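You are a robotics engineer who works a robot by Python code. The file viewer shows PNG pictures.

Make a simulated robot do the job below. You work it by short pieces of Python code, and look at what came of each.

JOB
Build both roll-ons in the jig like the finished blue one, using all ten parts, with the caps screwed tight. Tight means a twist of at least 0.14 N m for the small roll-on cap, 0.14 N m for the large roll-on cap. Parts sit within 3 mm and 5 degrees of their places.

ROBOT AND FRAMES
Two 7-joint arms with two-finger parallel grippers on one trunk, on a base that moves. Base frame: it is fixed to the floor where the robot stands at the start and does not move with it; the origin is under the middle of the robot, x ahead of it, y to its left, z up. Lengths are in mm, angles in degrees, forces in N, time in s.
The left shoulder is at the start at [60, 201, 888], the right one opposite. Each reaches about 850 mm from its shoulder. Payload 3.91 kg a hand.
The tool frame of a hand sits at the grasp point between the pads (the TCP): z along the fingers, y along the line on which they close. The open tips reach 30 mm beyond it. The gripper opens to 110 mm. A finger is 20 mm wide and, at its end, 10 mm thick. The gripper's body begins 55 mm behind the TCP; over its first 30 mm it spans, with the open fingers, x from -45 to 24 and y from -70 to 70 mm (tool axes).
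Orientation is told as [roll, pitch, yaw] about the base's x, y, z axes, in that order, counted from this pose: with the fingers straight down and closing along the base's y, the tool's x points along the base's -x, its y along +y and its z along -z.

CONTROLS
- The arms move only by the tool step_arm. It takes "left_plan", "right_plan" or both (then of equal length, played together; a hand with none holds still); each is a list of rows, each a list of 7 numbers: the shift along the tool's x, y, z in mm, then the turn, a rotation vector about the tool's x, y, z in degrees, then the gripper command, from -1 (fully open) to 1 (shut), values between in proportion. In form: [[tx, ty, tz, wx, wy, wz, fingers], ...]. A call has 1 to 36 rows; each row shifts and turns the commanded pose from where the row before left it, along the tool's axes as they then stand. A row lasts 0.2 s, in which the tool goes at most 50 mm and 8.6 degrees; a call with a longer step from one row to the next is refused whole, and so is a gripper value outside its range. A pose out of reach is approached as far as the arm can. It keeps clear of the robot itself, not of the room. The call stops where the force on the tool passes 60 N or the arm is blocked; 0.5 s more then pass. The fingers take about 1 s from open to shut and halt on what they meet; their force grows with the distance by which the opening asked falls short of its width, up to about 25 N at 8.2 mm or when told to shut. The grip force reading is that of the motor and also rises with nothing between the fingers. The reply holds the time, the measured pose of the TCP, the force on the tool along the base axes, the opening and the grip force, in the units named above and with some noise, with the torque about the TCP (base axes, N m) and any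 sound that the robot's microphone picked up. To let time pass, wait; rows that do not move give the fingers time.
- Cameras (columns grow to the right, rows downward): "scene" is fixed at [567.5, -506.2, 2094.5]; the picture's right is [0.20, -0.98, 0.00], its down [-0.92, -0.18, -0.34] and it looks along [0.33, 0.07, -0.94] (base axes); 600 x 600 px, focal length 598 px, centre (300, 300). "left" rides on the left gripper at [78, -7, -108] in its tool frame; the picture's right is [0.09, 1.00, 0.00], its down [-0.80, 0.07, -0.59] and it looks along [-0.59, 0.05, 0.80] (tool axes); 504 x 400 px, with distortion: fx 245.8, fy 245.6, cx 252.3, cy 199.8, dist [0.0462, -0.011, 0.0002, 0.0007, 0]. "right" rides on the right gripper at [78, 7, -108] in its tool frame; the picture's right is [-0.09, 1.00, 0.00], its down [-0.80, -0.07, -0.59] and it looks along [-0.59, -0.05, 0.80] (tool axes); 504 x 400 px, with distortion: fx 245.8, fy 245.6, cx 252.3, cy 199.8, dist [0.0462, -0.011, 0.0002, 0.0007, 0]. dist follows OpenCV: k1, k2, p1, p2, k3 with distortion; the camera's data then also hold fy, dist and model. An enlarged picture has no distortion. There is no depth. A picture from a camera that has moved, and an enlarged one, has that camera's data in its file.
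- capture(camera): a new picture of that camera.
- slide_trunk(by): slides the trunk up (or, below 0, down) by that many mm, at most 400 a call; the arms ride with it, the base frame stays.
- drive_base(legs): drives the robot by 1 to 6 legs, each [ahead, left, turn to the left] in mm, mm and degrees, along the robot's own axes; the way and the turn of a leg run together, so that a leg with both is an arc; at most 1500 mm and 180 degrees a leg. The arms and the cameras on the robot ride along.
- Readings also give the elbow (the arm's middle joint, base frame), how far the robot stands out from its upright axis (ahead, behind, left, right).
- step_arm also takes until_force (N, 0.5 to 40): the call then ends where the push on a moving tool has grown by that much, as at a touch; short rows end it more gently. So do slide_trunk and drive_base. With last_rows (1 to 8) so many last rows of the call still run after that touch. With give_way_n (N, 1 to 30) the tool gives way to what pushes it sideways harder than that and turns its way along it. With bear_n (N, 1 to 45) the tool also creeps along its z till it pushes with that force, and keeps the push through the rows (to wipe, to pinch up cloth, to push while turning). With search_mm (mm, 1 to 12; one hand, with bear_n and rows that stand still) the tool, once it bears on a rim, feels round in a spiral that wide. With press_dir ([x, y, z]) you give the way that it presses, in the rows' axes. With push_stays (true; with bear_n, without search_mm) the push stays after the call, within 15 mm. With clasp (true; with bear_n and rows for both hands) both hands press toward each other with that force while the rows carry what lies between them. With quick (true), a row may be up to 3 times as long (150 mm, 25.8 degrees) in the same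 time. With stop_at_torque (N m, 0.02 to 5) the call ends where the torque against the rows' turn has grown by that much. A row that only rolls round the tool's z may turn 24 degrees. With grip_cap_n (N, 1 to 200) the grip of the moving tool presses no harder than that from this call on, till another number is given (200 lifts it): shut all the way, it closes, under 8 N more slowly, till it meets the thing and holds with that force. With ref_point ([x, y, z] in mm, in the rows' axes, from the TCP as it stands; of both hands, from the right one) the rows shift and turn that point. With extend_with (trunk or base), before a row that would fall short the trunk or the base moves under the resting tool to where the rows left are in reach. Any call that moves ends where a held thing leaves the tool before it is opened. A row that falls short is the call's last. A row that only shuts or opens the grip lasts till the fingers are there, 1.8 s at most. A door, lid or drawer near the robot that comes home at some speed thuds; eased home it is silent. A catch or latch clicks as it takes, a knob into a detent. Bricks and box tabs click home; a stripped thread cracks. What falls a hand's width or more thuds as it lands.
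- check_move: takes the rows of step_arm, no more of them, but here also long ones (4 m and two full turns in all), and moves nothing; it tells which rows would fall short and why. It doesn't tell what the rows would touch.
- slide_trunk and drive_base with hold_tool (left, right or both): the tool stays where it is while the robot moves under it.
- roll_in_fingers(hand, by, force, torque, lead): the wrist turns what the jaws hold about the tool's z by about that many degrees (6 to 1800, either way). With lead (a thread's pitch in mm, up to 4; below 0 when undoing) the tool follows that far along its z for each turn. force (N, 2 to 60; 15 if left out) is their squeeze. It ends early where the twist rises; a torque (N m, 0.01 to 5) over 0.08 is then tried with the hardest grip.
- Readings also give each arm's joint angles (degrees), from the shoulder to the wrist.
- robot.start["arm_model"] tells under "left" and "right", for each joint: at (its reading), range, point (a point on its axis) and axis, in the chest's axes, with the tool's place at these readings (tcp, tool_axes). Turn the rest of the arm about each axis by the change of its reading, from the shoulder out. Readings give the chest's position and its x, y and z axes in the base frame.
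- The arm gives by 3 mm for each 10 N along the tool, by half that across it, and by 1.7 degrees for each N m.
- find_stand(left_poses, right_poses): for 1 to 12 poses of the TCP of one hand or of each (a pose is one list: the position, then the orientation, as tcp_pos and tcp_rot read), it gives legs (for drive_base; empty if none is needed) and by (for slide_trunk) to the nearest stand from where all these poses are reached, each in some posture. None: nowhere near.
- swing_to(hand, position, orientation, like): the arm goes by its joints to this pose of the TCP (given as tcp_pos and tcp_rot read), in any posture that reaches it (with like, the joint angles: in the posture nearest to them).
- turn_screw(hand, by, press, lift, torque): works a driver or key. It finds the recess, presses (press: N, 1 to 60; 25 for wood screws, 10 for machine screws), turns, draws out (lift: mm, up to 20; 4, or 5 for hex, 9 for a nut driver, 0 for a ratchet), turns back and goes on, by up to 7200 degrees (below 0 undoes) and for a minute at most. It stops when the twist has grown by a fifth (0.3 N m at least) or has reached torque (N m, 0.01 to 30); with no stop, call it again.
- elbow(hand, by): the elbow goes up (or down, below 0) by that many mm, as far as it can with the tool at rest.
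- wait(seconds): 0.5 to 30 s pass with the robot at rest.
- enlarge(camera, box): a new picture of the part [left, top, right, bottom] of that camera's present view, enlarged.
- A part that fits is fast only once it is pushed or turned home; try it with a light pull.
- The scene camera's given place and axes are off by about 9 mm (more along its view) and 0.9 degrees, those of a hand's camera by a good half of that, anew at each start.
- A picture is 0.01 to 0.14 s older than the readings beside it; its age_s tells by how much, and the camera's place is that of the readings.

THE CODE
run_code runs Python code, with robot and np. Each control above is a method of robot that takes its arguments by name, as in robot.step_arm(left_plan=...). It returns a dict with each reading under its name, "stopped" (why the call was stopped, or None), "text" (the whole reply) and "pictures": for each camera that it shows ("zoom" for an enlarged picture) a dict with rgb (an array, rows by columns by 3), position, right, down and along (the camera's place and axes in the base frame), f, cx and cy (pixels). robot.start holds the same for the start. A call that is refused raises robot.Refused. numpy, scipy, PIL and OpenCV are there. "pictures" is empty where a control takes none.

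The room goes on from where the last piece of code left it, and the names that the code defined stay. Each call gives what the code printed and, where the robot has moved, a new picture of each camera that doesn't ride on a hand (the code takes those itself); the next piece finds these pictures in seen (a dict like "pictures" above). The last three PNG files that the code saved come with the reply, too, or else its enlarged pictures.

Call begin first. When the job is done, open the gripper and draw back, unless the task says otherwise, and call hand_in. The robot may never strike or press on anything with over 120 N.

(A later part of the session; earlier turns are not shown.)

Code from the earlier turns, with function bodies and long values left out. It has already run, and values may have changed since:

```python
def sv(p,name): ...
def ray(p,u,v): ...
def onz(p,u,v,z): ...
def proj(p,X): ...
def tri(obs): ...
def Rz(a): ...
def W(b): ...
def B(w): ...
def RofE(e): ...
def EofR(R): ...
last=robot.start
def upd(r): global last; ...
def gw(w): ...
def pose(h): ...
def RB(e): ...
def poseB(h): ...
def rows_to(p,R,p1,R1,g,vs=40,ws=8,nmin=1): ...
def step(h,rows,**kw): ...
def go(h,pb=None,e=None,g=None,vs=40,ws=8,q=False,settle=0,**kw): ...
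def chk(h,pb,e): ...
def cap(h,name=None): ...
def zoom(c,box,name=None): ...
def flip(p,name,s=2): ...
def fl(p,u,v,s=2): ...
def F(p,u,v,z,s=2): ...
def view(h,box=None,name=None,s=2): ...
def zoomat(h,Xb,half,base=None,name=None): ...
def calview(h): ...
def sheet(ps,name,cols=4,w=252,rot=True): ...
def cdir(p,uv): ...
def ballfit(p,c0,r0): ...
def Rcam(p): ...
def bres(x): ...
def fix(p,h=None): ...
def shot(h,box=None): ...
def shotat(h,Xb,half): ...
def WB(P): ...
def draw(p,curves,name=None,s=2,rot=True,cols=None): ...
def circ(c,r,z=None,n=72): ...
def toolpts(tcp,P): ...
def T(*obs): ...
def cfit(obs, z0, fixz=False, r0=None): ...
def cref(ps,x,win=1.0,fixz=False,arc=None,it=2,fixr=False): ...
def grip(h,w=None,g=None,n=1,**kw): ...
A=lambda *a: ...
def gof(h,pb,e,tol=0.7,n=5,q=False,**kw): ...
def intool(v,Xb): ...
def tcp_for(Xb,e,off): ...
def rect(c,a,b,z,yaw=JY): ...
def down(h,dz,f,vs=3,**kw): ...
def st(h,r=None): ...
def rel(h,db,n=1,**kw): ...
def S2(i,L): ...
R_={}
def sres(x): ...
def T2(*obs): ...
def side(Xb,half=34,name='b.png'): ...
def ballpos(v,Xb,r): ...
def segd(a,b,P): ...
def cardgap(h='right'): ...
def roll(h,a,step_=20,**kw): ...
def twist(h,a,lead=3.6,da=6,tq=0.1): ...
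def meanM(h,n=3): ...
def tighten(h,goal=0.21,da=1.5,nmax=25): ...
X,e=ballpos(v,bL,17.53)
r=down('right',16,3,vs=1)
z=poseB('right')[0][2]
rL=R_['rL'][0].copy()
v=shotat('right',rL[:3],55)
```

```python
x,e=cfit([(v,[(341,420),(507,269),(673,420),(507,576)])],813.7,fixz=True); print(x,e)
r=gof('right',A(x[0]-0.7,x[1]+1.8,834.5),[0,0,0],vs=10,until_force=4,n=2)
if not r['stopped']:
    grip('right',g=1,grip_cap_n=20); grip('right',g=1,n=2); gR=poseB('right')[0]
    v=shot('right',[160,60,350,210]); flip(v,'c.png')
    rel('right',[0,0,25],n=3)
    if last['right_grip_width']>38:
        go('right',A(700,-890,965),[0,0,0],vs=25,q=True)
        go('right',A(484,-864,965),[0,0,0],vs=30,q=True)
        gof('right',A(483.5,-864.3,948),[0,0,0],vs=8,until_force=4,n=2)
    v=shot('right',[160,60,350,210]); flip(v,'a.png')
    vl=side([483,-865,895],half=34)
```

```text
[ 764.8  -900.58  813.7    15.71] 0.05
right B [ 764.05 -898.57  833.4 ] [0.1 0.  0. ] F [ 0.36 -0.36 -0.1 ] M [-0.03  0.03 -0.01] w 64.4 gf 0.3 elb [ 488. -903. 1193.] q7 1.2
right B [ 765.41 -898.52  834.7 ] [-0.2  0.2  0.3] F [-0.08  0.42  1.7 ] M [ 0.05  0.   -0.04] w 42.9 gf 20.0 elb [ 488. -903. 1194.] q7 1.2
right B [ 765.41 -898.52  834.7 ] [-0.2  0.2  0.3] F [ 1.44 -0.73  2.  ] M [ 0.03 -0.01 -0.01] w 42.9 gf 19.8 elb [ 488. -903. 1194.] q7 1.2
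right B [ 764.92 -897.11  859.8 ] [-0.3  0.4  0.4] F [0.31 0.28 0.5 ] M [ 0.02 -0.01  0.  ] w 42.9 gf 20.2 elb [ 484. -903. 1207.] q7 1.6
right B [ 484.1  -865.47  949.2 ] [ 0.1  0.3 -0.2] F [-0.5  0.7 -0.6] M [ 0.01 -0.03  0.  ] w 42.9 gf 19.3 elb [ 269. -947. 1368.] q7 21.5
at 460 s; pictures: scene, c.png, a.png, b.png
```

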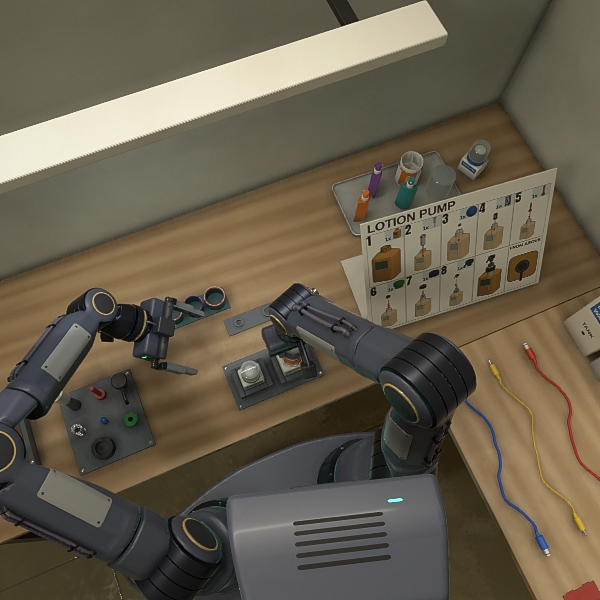

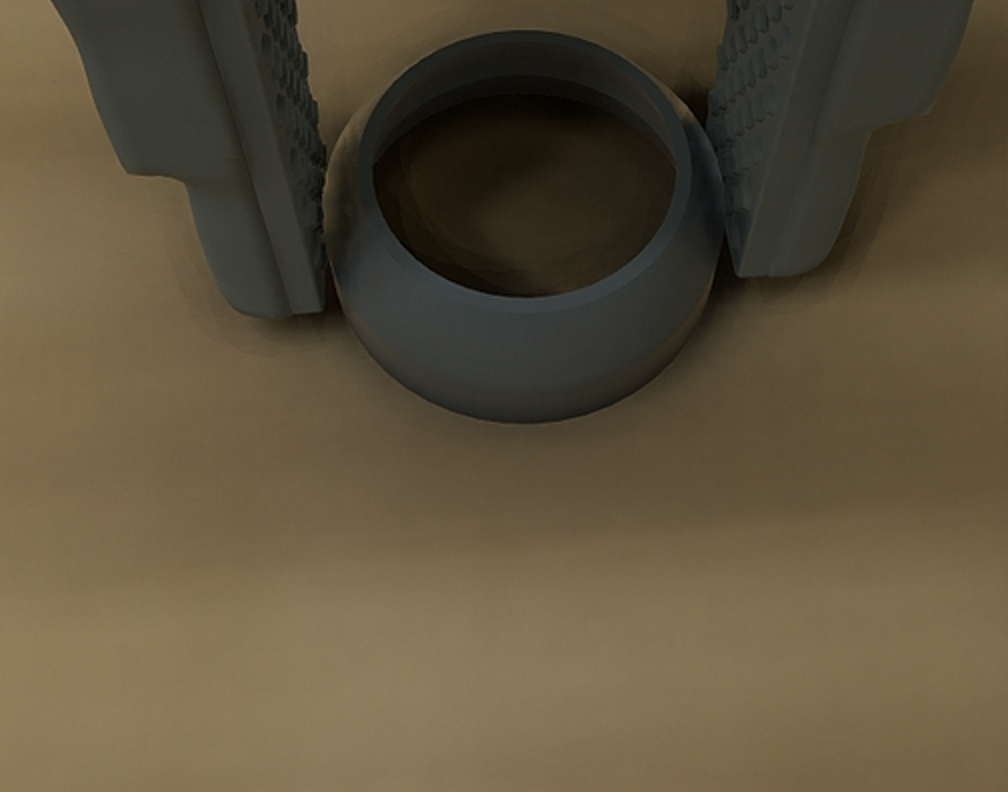

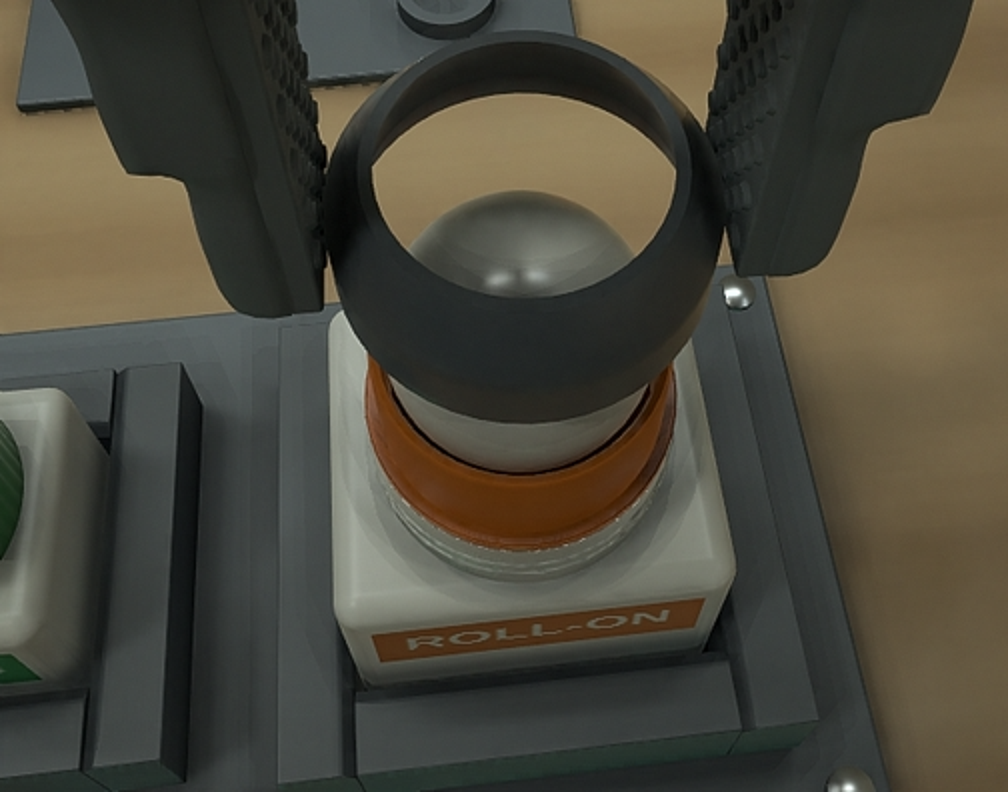

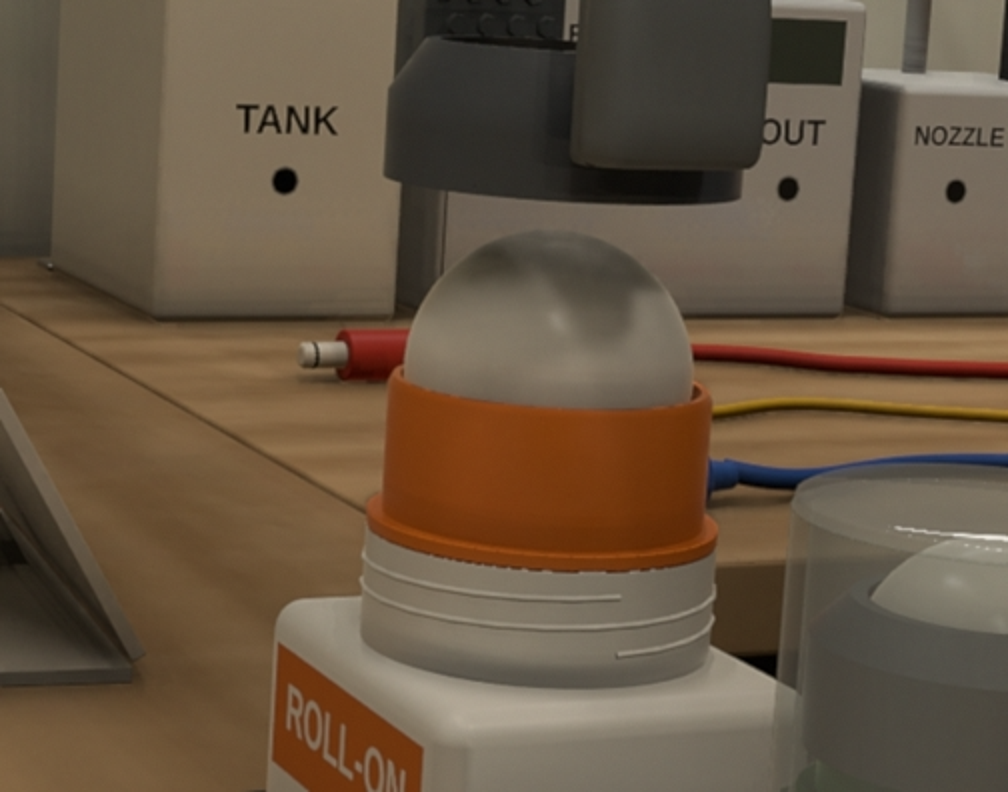

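```python
rel('right',[0.7,0.5,-21],n=10,until_force=4)
v=shot('right',[160,60,350,210]); flip(v,'a.png')
vl=side([483,-865,895],half=34)
```

```text
right B [ 484.62 -866.3   929.1 ] [-0.   0.3 -0.2] F [ 0.39  0.22 -0.6 ] M [-0.02  0.01  0.02] w 42.9 gf 19.5 elb [ 284. -935. 1366.] q7 20.0
at 462 s; pictures: scene, a.png, b.png
```

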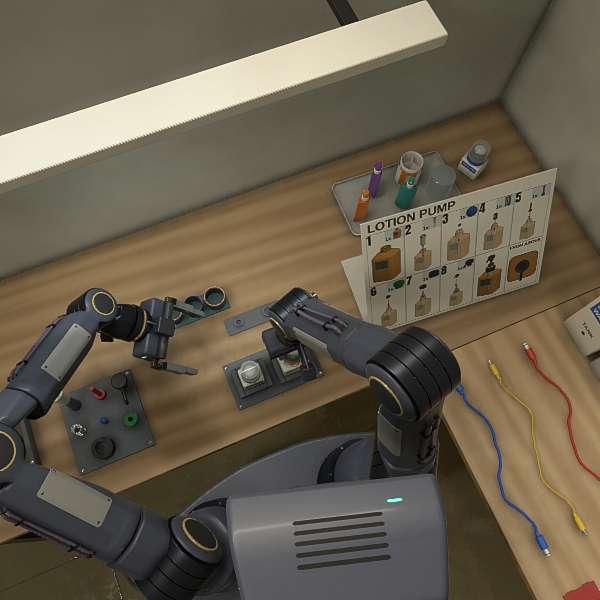

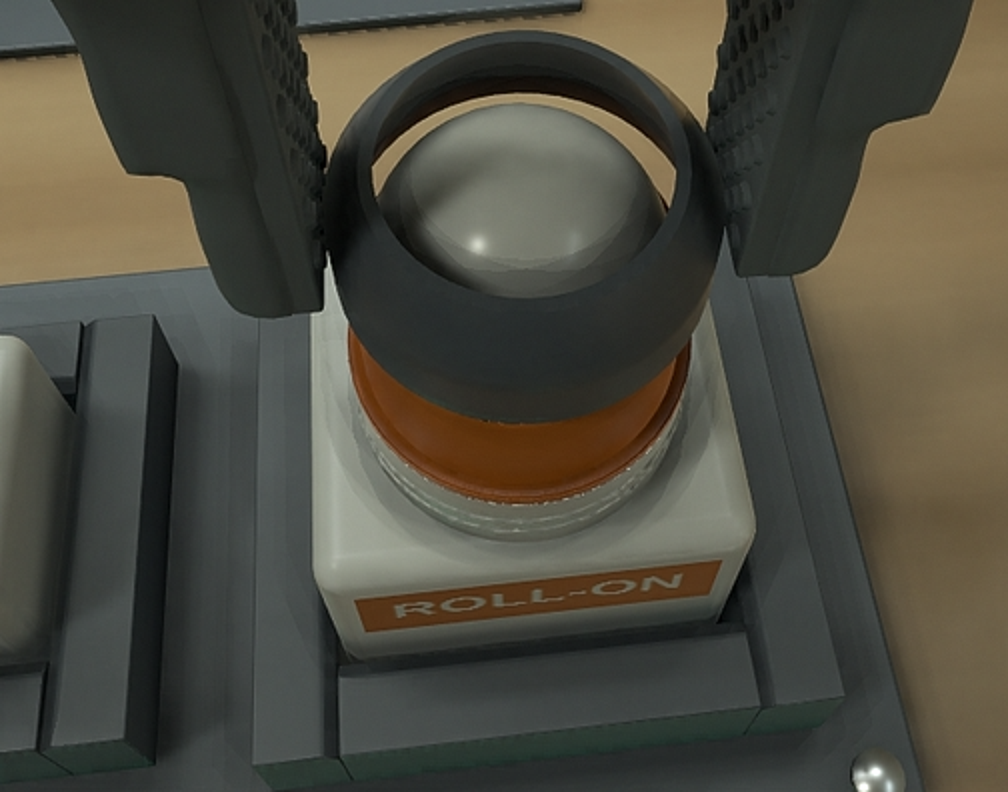

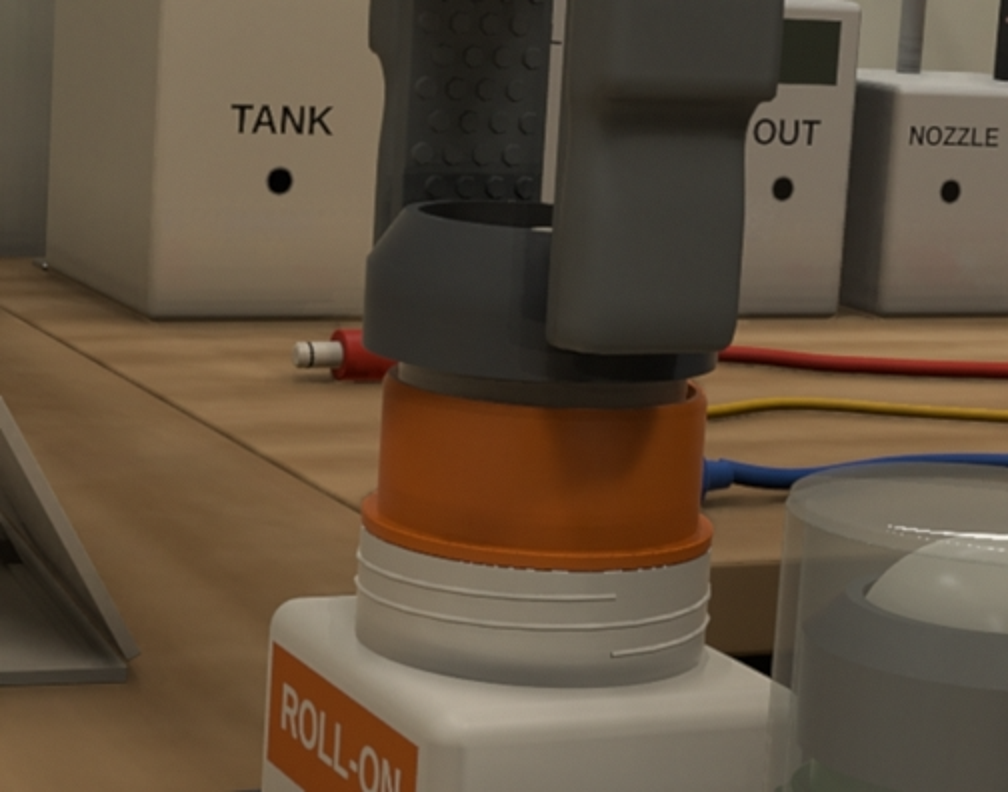

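```python
rel('right',[-0.3,0.7,0])
r=down('right',17,8,vs=1)
vl=side([483,-865,895],half=34)
```

```text
right B [ 484.05 -864.47  927.3 ] [ 0.1  0.3 -0.2] F [ 0.17  0.25 -0.2 ] M [0.01 0.01 0.02] w 42.9 gf 19.7 elb [ 286. -935. 1366.] q7 20.0
right B [ 483.6  -865.49  918.2 ] [ 0.   0.4 -0.2] F [-0.23 -1.77  2.6 ] M [-0.14 -0.04 -0.01] w 42.9 gf 19.6 elb [ 290. -931. 1363.] q7 19.4
   >> ['heard: snap', "stopped in row 14 (right hand): the force on the tool changed by as much as was asked; the commanded pose now lies on the row's line, as far along as the tool got"]
at 466 s; pictures: scene, b.png
```

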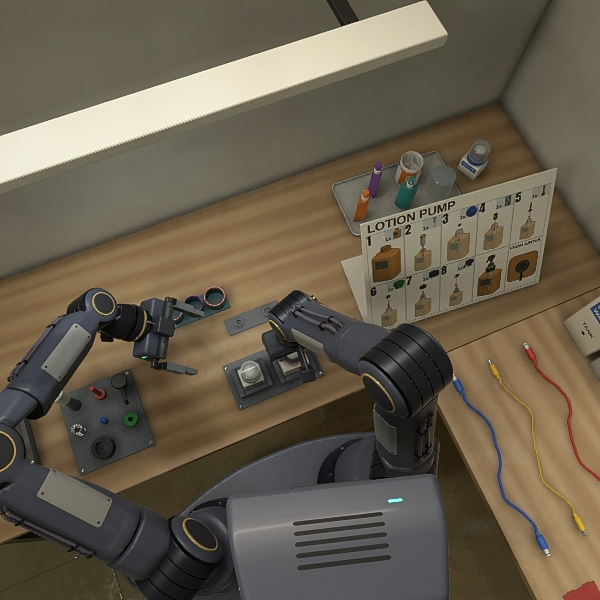

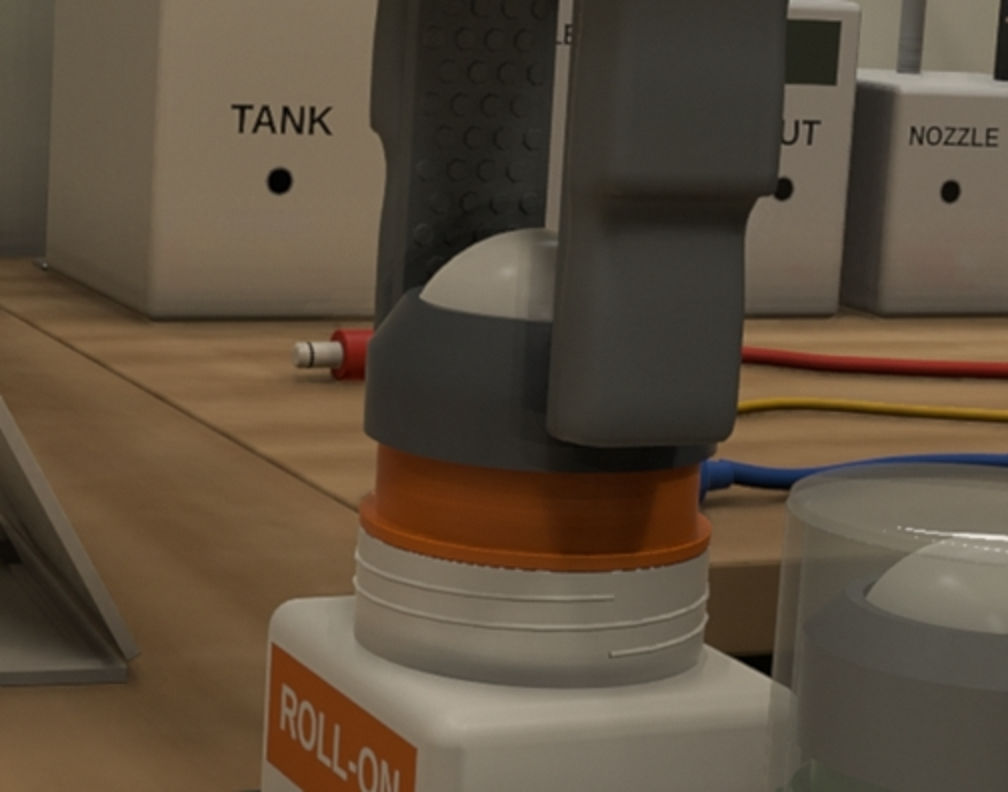

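```python
rel('right',[0,0,-4.5],n=4)
vl=side([483,-865,895],half=34,name='a.png')
rel('right',[0,0,8.5],n=4)
vl=side([483,-865,895],half=34,name='b.png')
r=down('right',8,5,vs=1)
grip('right',62)
rel('right',[0,0,60],n=4)
vl=side([483,-865,885],half=34,name='c.png')
```

```text
right B [ 483.49 -865.66  917.9 ] [ 0.1  0.4 -0.2] F [-2.72 -1.18 14.5 ] M [-0.06  0.07 -0.02] w 42.9 gf 19.5 elb [ 294. -931. 1364.] q7 19.2
right B [ 484.06 -863.03  919.8 ] [-0.1  0.3 -0.2] F [-0.65 -1.85 -0.4 ] M [-0.16  0.05 -0.02] w 42.9 gf 19.7 elb [ 292. -936. 1360.] q7 19.8
right B [ 484.8  -864.97  917.4 ] [-0.   0.1 -0.2] F [-0.55  0.97  1.5 ] M [ 0.01 -0.01  0.  ] w 42.9 gf 19.3 elb [ 291. -933. 1362.] q7 19.5
   >> ["stopped in row 6 (right hand): the force on the tool changed by as much as was asked; the commanded pose now lies on the row's line, as far along as the tool got"]
right B [ 485.1 -864.7  917.1] [-0.   0.1 -0.2] F [ 0.5  -0.34 -0.3 ] M [ 0.02  0.03 -0.02] w 62.0 gf 0.1 elb [ 291. -933. 1363.] q7 19.5
right B [ 484.13 -865.25  978.7 ] [-0.   0.1 -0.2] F [ 0.45  1.38 -0.1 ] M [ 0.02  0.02 -0.01] w 62.0 gf 0.0 elb [ 253. -968. 1372.] q7 23.9
at 472 s; pictures: scene, a.png, b.png, c.png
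```

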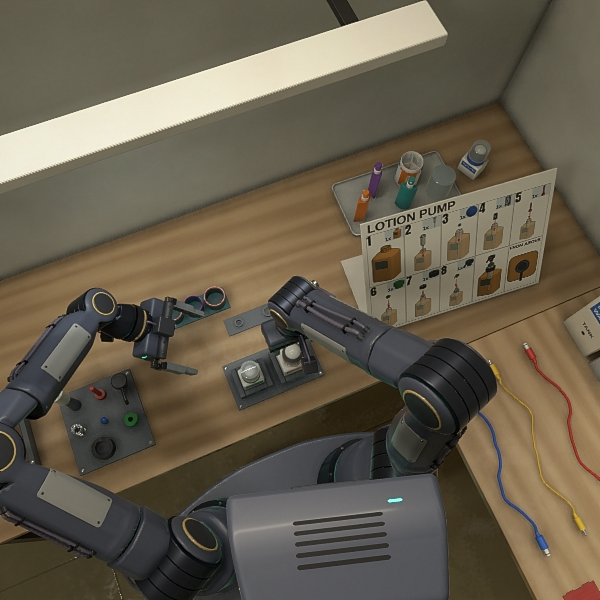

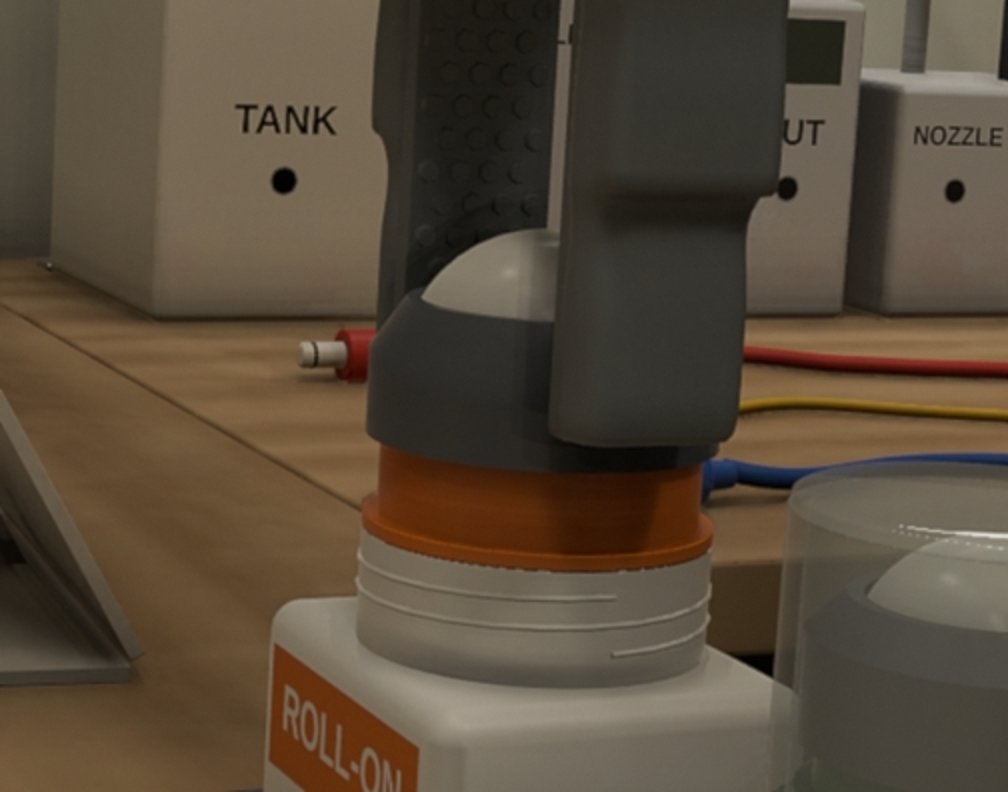

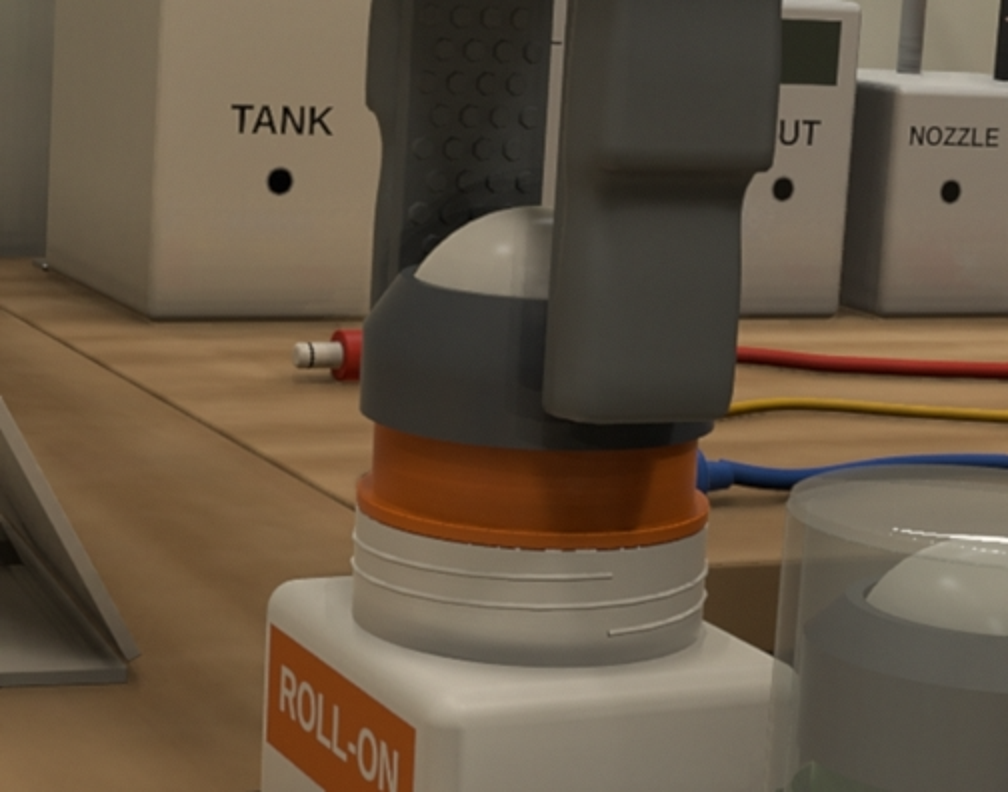

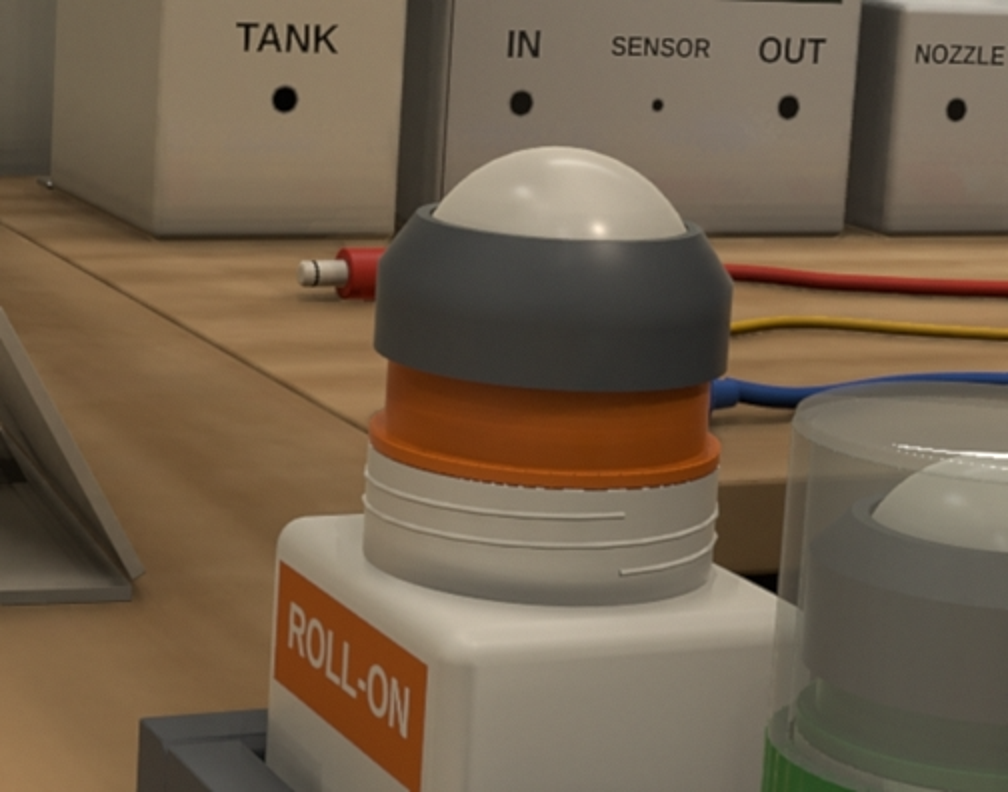

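```python
go('left',A(520,-560,1060),[0,-55,-100],vs=25,q=True)
go('right',A(484,-865,1000),[0,0,80],g=gw(68),settle=1)
v=shot('left'); flip(v,'a.png'); LH1=v
v=shot('right'); flip(v,'b.png'); RH1=v
```

```text
right B [ 483.21 -864.99 1000.5 ] [-0.2  0.1 80.3] F [ 0.13 -0.69  0.1 ] M [-0.02  0.02  0.01] w 67.8 gf 0.0 elb [  253. -1003.  1367.] q7 -48.8
at 477 s; pictures: scene, a.png, b.png
```

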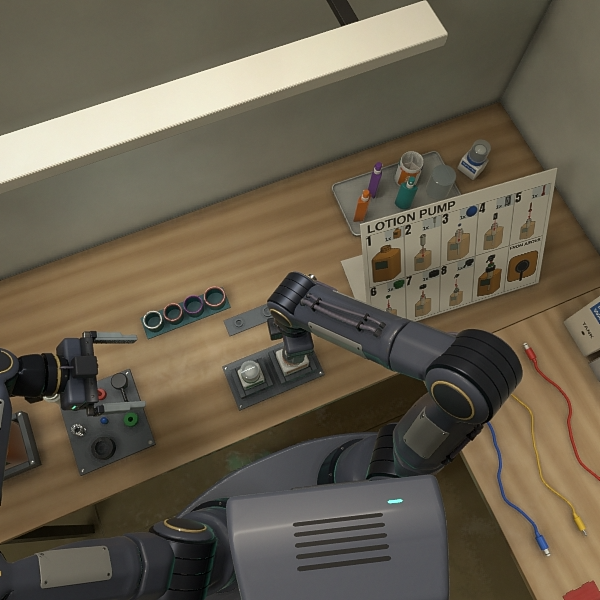

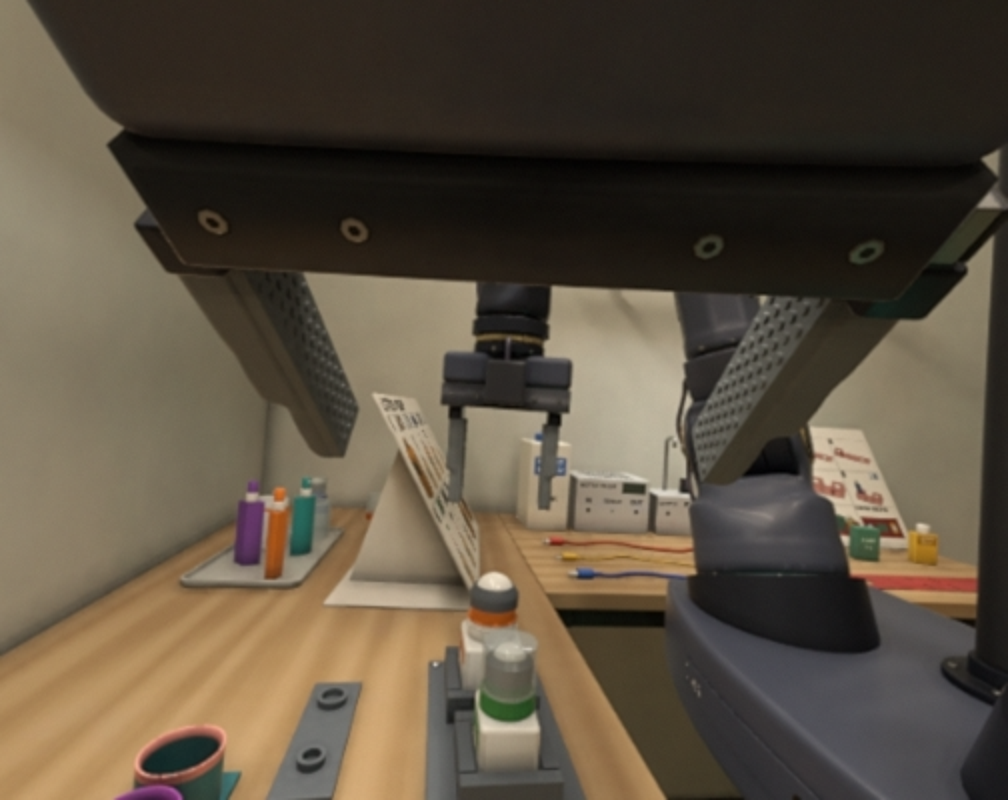

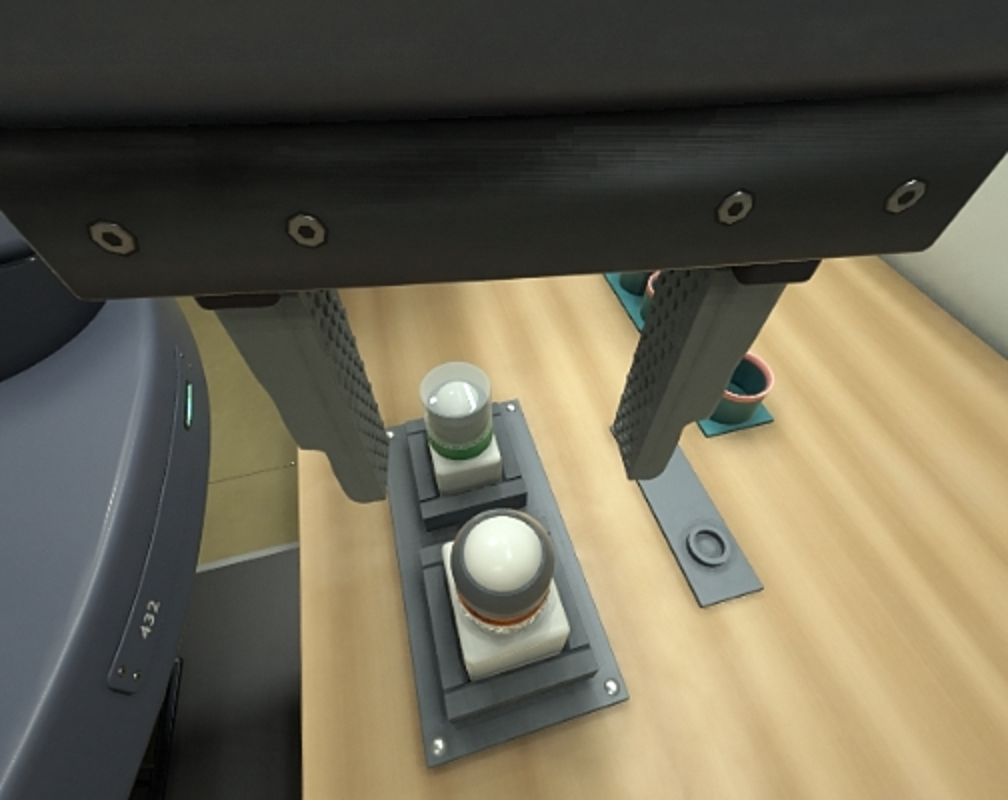

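```python
v=shot('left',[200,150,300,260]); flip(v,'c.png')
go('left',A(400,-420,1100),[0,-20,-90],q=True)
go('left',A(270,-300,1000),[0,0,-95],settle=1); print(last['left_joint angles'])
v=shot('left'); flip(v,'a.png'); LU=v
go('right',A(430,-950,1150),[0,0,0],q=True)
go('right',A(400,-1130,1150),[0,0,-90],q=True)
go('right',A(330,-1130,1100),[0,10,-170],settle=1); print(last['right_joint angles'])
v=shot('right'); flip(v,'b.png'); RU=v
```

```text
left B [ 270.12 -301.97  997.9 ] [  0.1  -0.3 -94.8] F [-0.14  0.33  0.1 ] M [ 0.01 -0.02  0.  ] w 110.1 gf 0.0 elb [ 172. -543. 1374.] q7 -162.9
[77.9, -19.6, 7.9, 124.0, -4.5, 56.8, -162.9]
right B [  330.54 -1130.15  1100.5 ] [   0.6    9.9 -170. ] F [ 0.3  -0.08  0.3 ] M [ 0.   -0.01  0.  ] w 67.8 gf 0.0 elb [   -7. -1052.  1293.] q7 154.9
[-3.1, -36.3, -18.4, 117.7, -26.7, 82.9, 154.9]
at 489 s; pictures: scene, c.png, a.png, b.png
```

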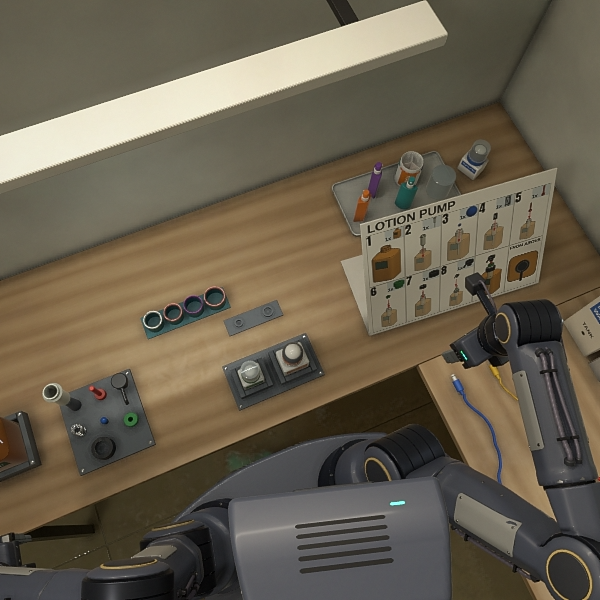

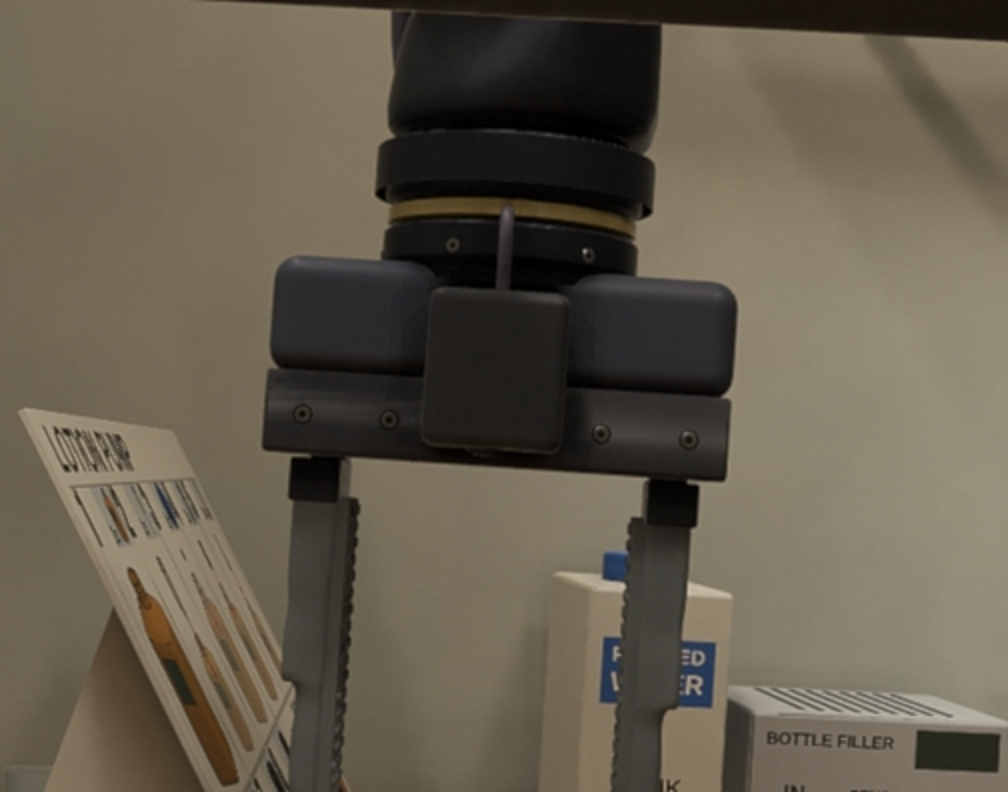

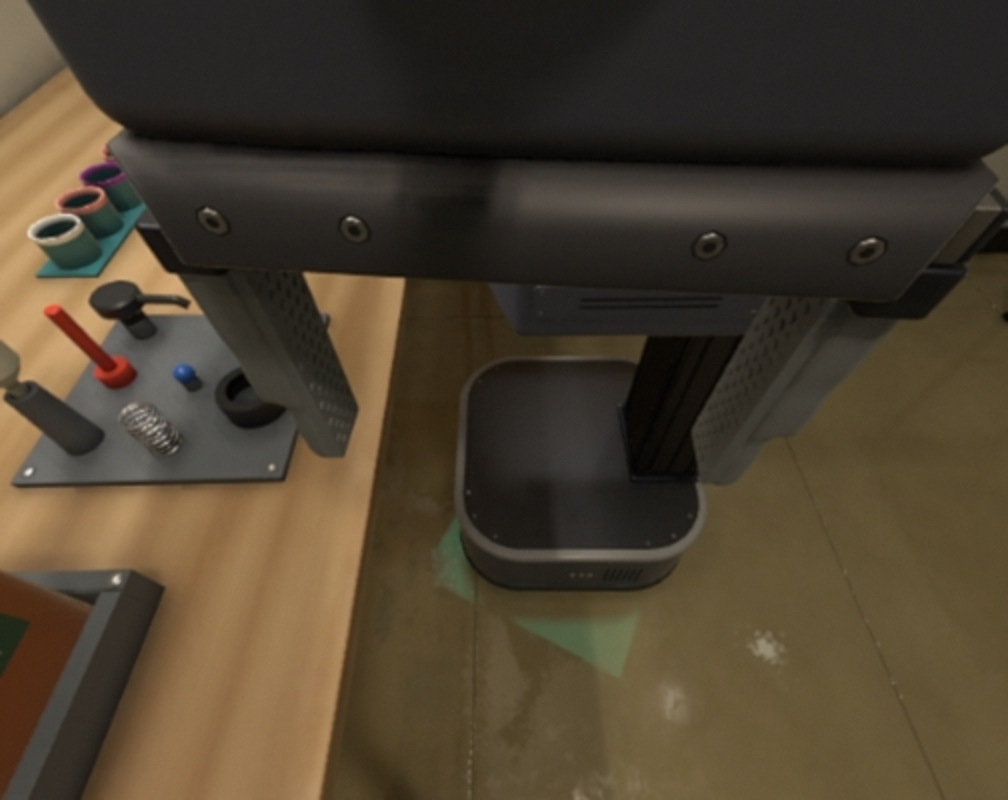

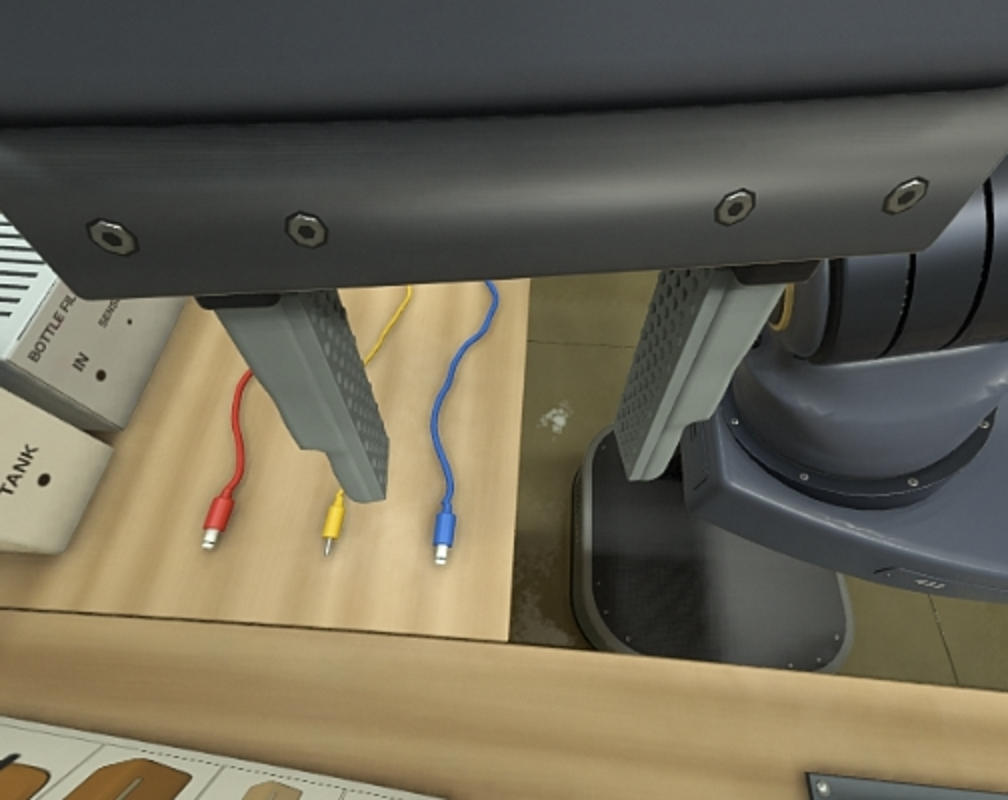

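```python
print('robot',B([*last['robot x, y, heading'][:2],0]),last['robot x, y, heading'],B(last['chest position']))
print('table corner',F(RU,509,640,797),'edge',F(RU,529,285,797),'bench',F(RU,1000,691,797))
for z in (800,840,880): print('cover',z,F(RU,686,505,z),F(RU,683,425,z),F(RU,850,572,z),F(RU,1000,600,z))
for z in (0,150,250,300): print('base',z,F(RU,581,520,z),F(RU,852,620,z),'| L',F(LU,585,560,z),F(LU,560,357,z),F(LU,456,470,z),F(LU,706,510,z))
print('base floor',F(LU,570,590,0),F(RU,571,560,0))
for z in (650,700,750): print('cover bottom L',z,F(LU,520,335,z),F(LU,740,334,z))
print('tank',F(RU,65,553,797),F(RU,113,447,797),F(RU,0,550,797),'filler',F(RU,122,430,797))
```

```text
robot [ 131.17 -747.07    0.  ] [526.5, -546.0, 33.9] [ 133.74 -748.08 1038.7 ]
table corner [  373.79 -1121.51   797.  ] edge [   32.13 -1125.74   797.  ] bench [ 373.38 -781.08  797.  ]
cover 800 [ 261.62 -982.58  800.  ] [ 187.65 -978.1   800.  ] [ 303.38 -863.63  800.  ] [ 313.3  -760.53  800.  ]
cover 840 [ 274.41 -996.67  840.  ] [ 207.76 -992.64  840.  ] [ 312.04 -889.49  840.  ] [ 320.98 -796.6   840.  ]
cover 880 [  287.19 -1010.77   880.  ] [  227.86 -1007.18   880.  ] [ 320.69 -915.36  880.  ] [ 328.65 -832.66  880.  ]
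base 0 [  65.56 -958.63    0.  ] [ 232.51 -368.22    0.  ] | L [  88.64 -597.31    0.  ] [  103.46 -1204.92     0.  ] [ 392.01 -823.4     0.  ] [-210.23 -718.83    0.  ]
base 150 [ 106.08 -979.36  150.  ] [ 252.23 -462.49  150.  ] | L [ 113.34 -546.6   150.  ] [  126.14 -1071.76   150.  ] [ 375.55 -742.01  150.  ] [-144.98 -651.63  150.  ]
base 250 [ 133.09 -993.18  250.  ] [ 265.38 -525.33  250.  ] | L [ 129.8 -512.8  250. ] [ 141.27 -982.99  250.  ] [ 364.57 -687.75  250.  ] [-101.48 -606.83  250.  ]
base 300 [  146.6  -1000.08   300.  ] [ 271.95 -556.76  300.  ] | L [ 138.04 -495.89  300.  ] [ 148.83 -938.61  300.  ] [ 359.08 -660.62  300.  ] [ -79.74 -584.43  300.  ]
base floor [ 127.55 -532.59    0.  ] [ 161.76 -981.8     0.  ]
cover bottom L 650 [ 250.38 -665.36  650.  ] [ -27.94 -666.32  650.  ]
cover bottom L 700 [ 252.61 -616.87  700.  ] [   4.84 -617.72  700.  ]
cover bottom L 750 [ 254.83 -568.37  750.  ] [  37.61 -569.12  750.  ]
tank [  337.36 -1473.28   797.  ] [  247.89 -1477.84   797.  ] [  338.53 -1523.47   797.  ] filler [  231.51 -1477.49   797.  ]
at 489 s; pictures: none, as the robot has not moved
```

```python
go('left',A(330,-380,1130),[0,0,-10]); print(last['left_joint angles'])
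go('right',A(400,-1130,1150),[0,0,-85],q=True)
go('right',A(450,-1130,1160),[0,-15,0],q=True)
go('right',A(540,-1150,1160),[0,-45,0]); print(last['right_joint angles']); cardgap()
r=upd(robot.slide_trunk(by=65)); print(last['trunk travel left (down, up)'])
r=upd(robot.drive_base(legs=[[0,-85,0]],until_force=15)); st('right',r); print(B([*last['robot x, y, heading'][:2],0]),last['robot x, y, heading'],last['stands out'])
chk('right',[620,-1555,1180],[0,-45,0])
```

```text
left B [ 331.09 -377.36 1129.3 ] [  0.5   0.1 -10.2] F [ 1.    0.05 -0.2 ] M [-0.02 -0.03  0.  ] w 110.1 gf 0.0 elb [ 243. -679. 1346.] q7 -84.0
[102.1, -43.7, 29.7, 111.4, 15.2, 87.4, -84.0]
right B [  539.42 -1150.05  1159.5 ] [ -0.2 -44.8   0.3] F [ 0.22 -0.03  0.6 ] M [-0.03 -0.02  0.  ] w 67.8 gf 0.0 elb [   97. -1201.  1238.] q7 11.4
[-59.6, -35.6, -47.7, 106.6, -54.1, 58.4, 11.4]
axis to card: forearm 335 hand 131
[-548.0, 42.0]
right B [  539.12 -1236.34  1224.1 ] [ -0.2 -44.9   0.4] F [ 0.05 -1.36  0.5 ] M [-0.02  0.    0.03] w 67.8 gf 0.1 elb [   92. -1290.  1303.] q7 11.5
[ 136.26 -836.63    0.  ] [580.8, -617.4, 34.1] [434.0, 287.0, 442.0, 531.0]
every row is in reach
at 503 s; pictures: scene
```

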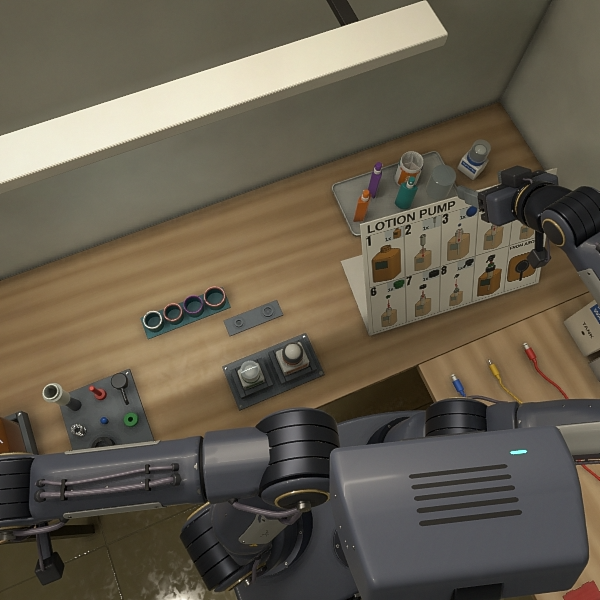

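```python
go('right',A(530,-1440,1170),[0,-20,0],settle=1); print(last['right_joint angles'])
C1=shot('right'); flip(C1,'a.png')
go('right',A(530,-1535,1160),[0,-20,0],vs=20,settle=1,until_force=8); print(last['right_joint angles'])
C2=shot('right'); flip(C2,'b.png')
C3=shotat('right',[650,-1555,830],45); flip(C3,'c.png')
```

```text
right B [  531.2  -1439.07  1169.  ] [ -0.2 -19.9  -0.1] F [-0.03 -0.22 -1.6 ] M [ 0.02 -0.05  0.01] w 67.8 gf 0.0 elb [  182. -1321.  1282.] q7 -21.8
[-86.7, -37.8, -86.0, 65.2, -53.7, 86.5, -21.8]
right B [  529.15 -1535.63  1163.  ] [  0.  -19.8  -0.1] F [-0.17 -0.25  0.  ] M [0.01 0.02 0.01] w 67.8 gf 0.0 elb [  241. -1340.  1248.] q7 -39.2
[-101.5, -44.5, -94.8, 36.2, -60.5, 94.9, -39.2]
at 510 s; pictures: scene, a.png, b.png, c.png
```

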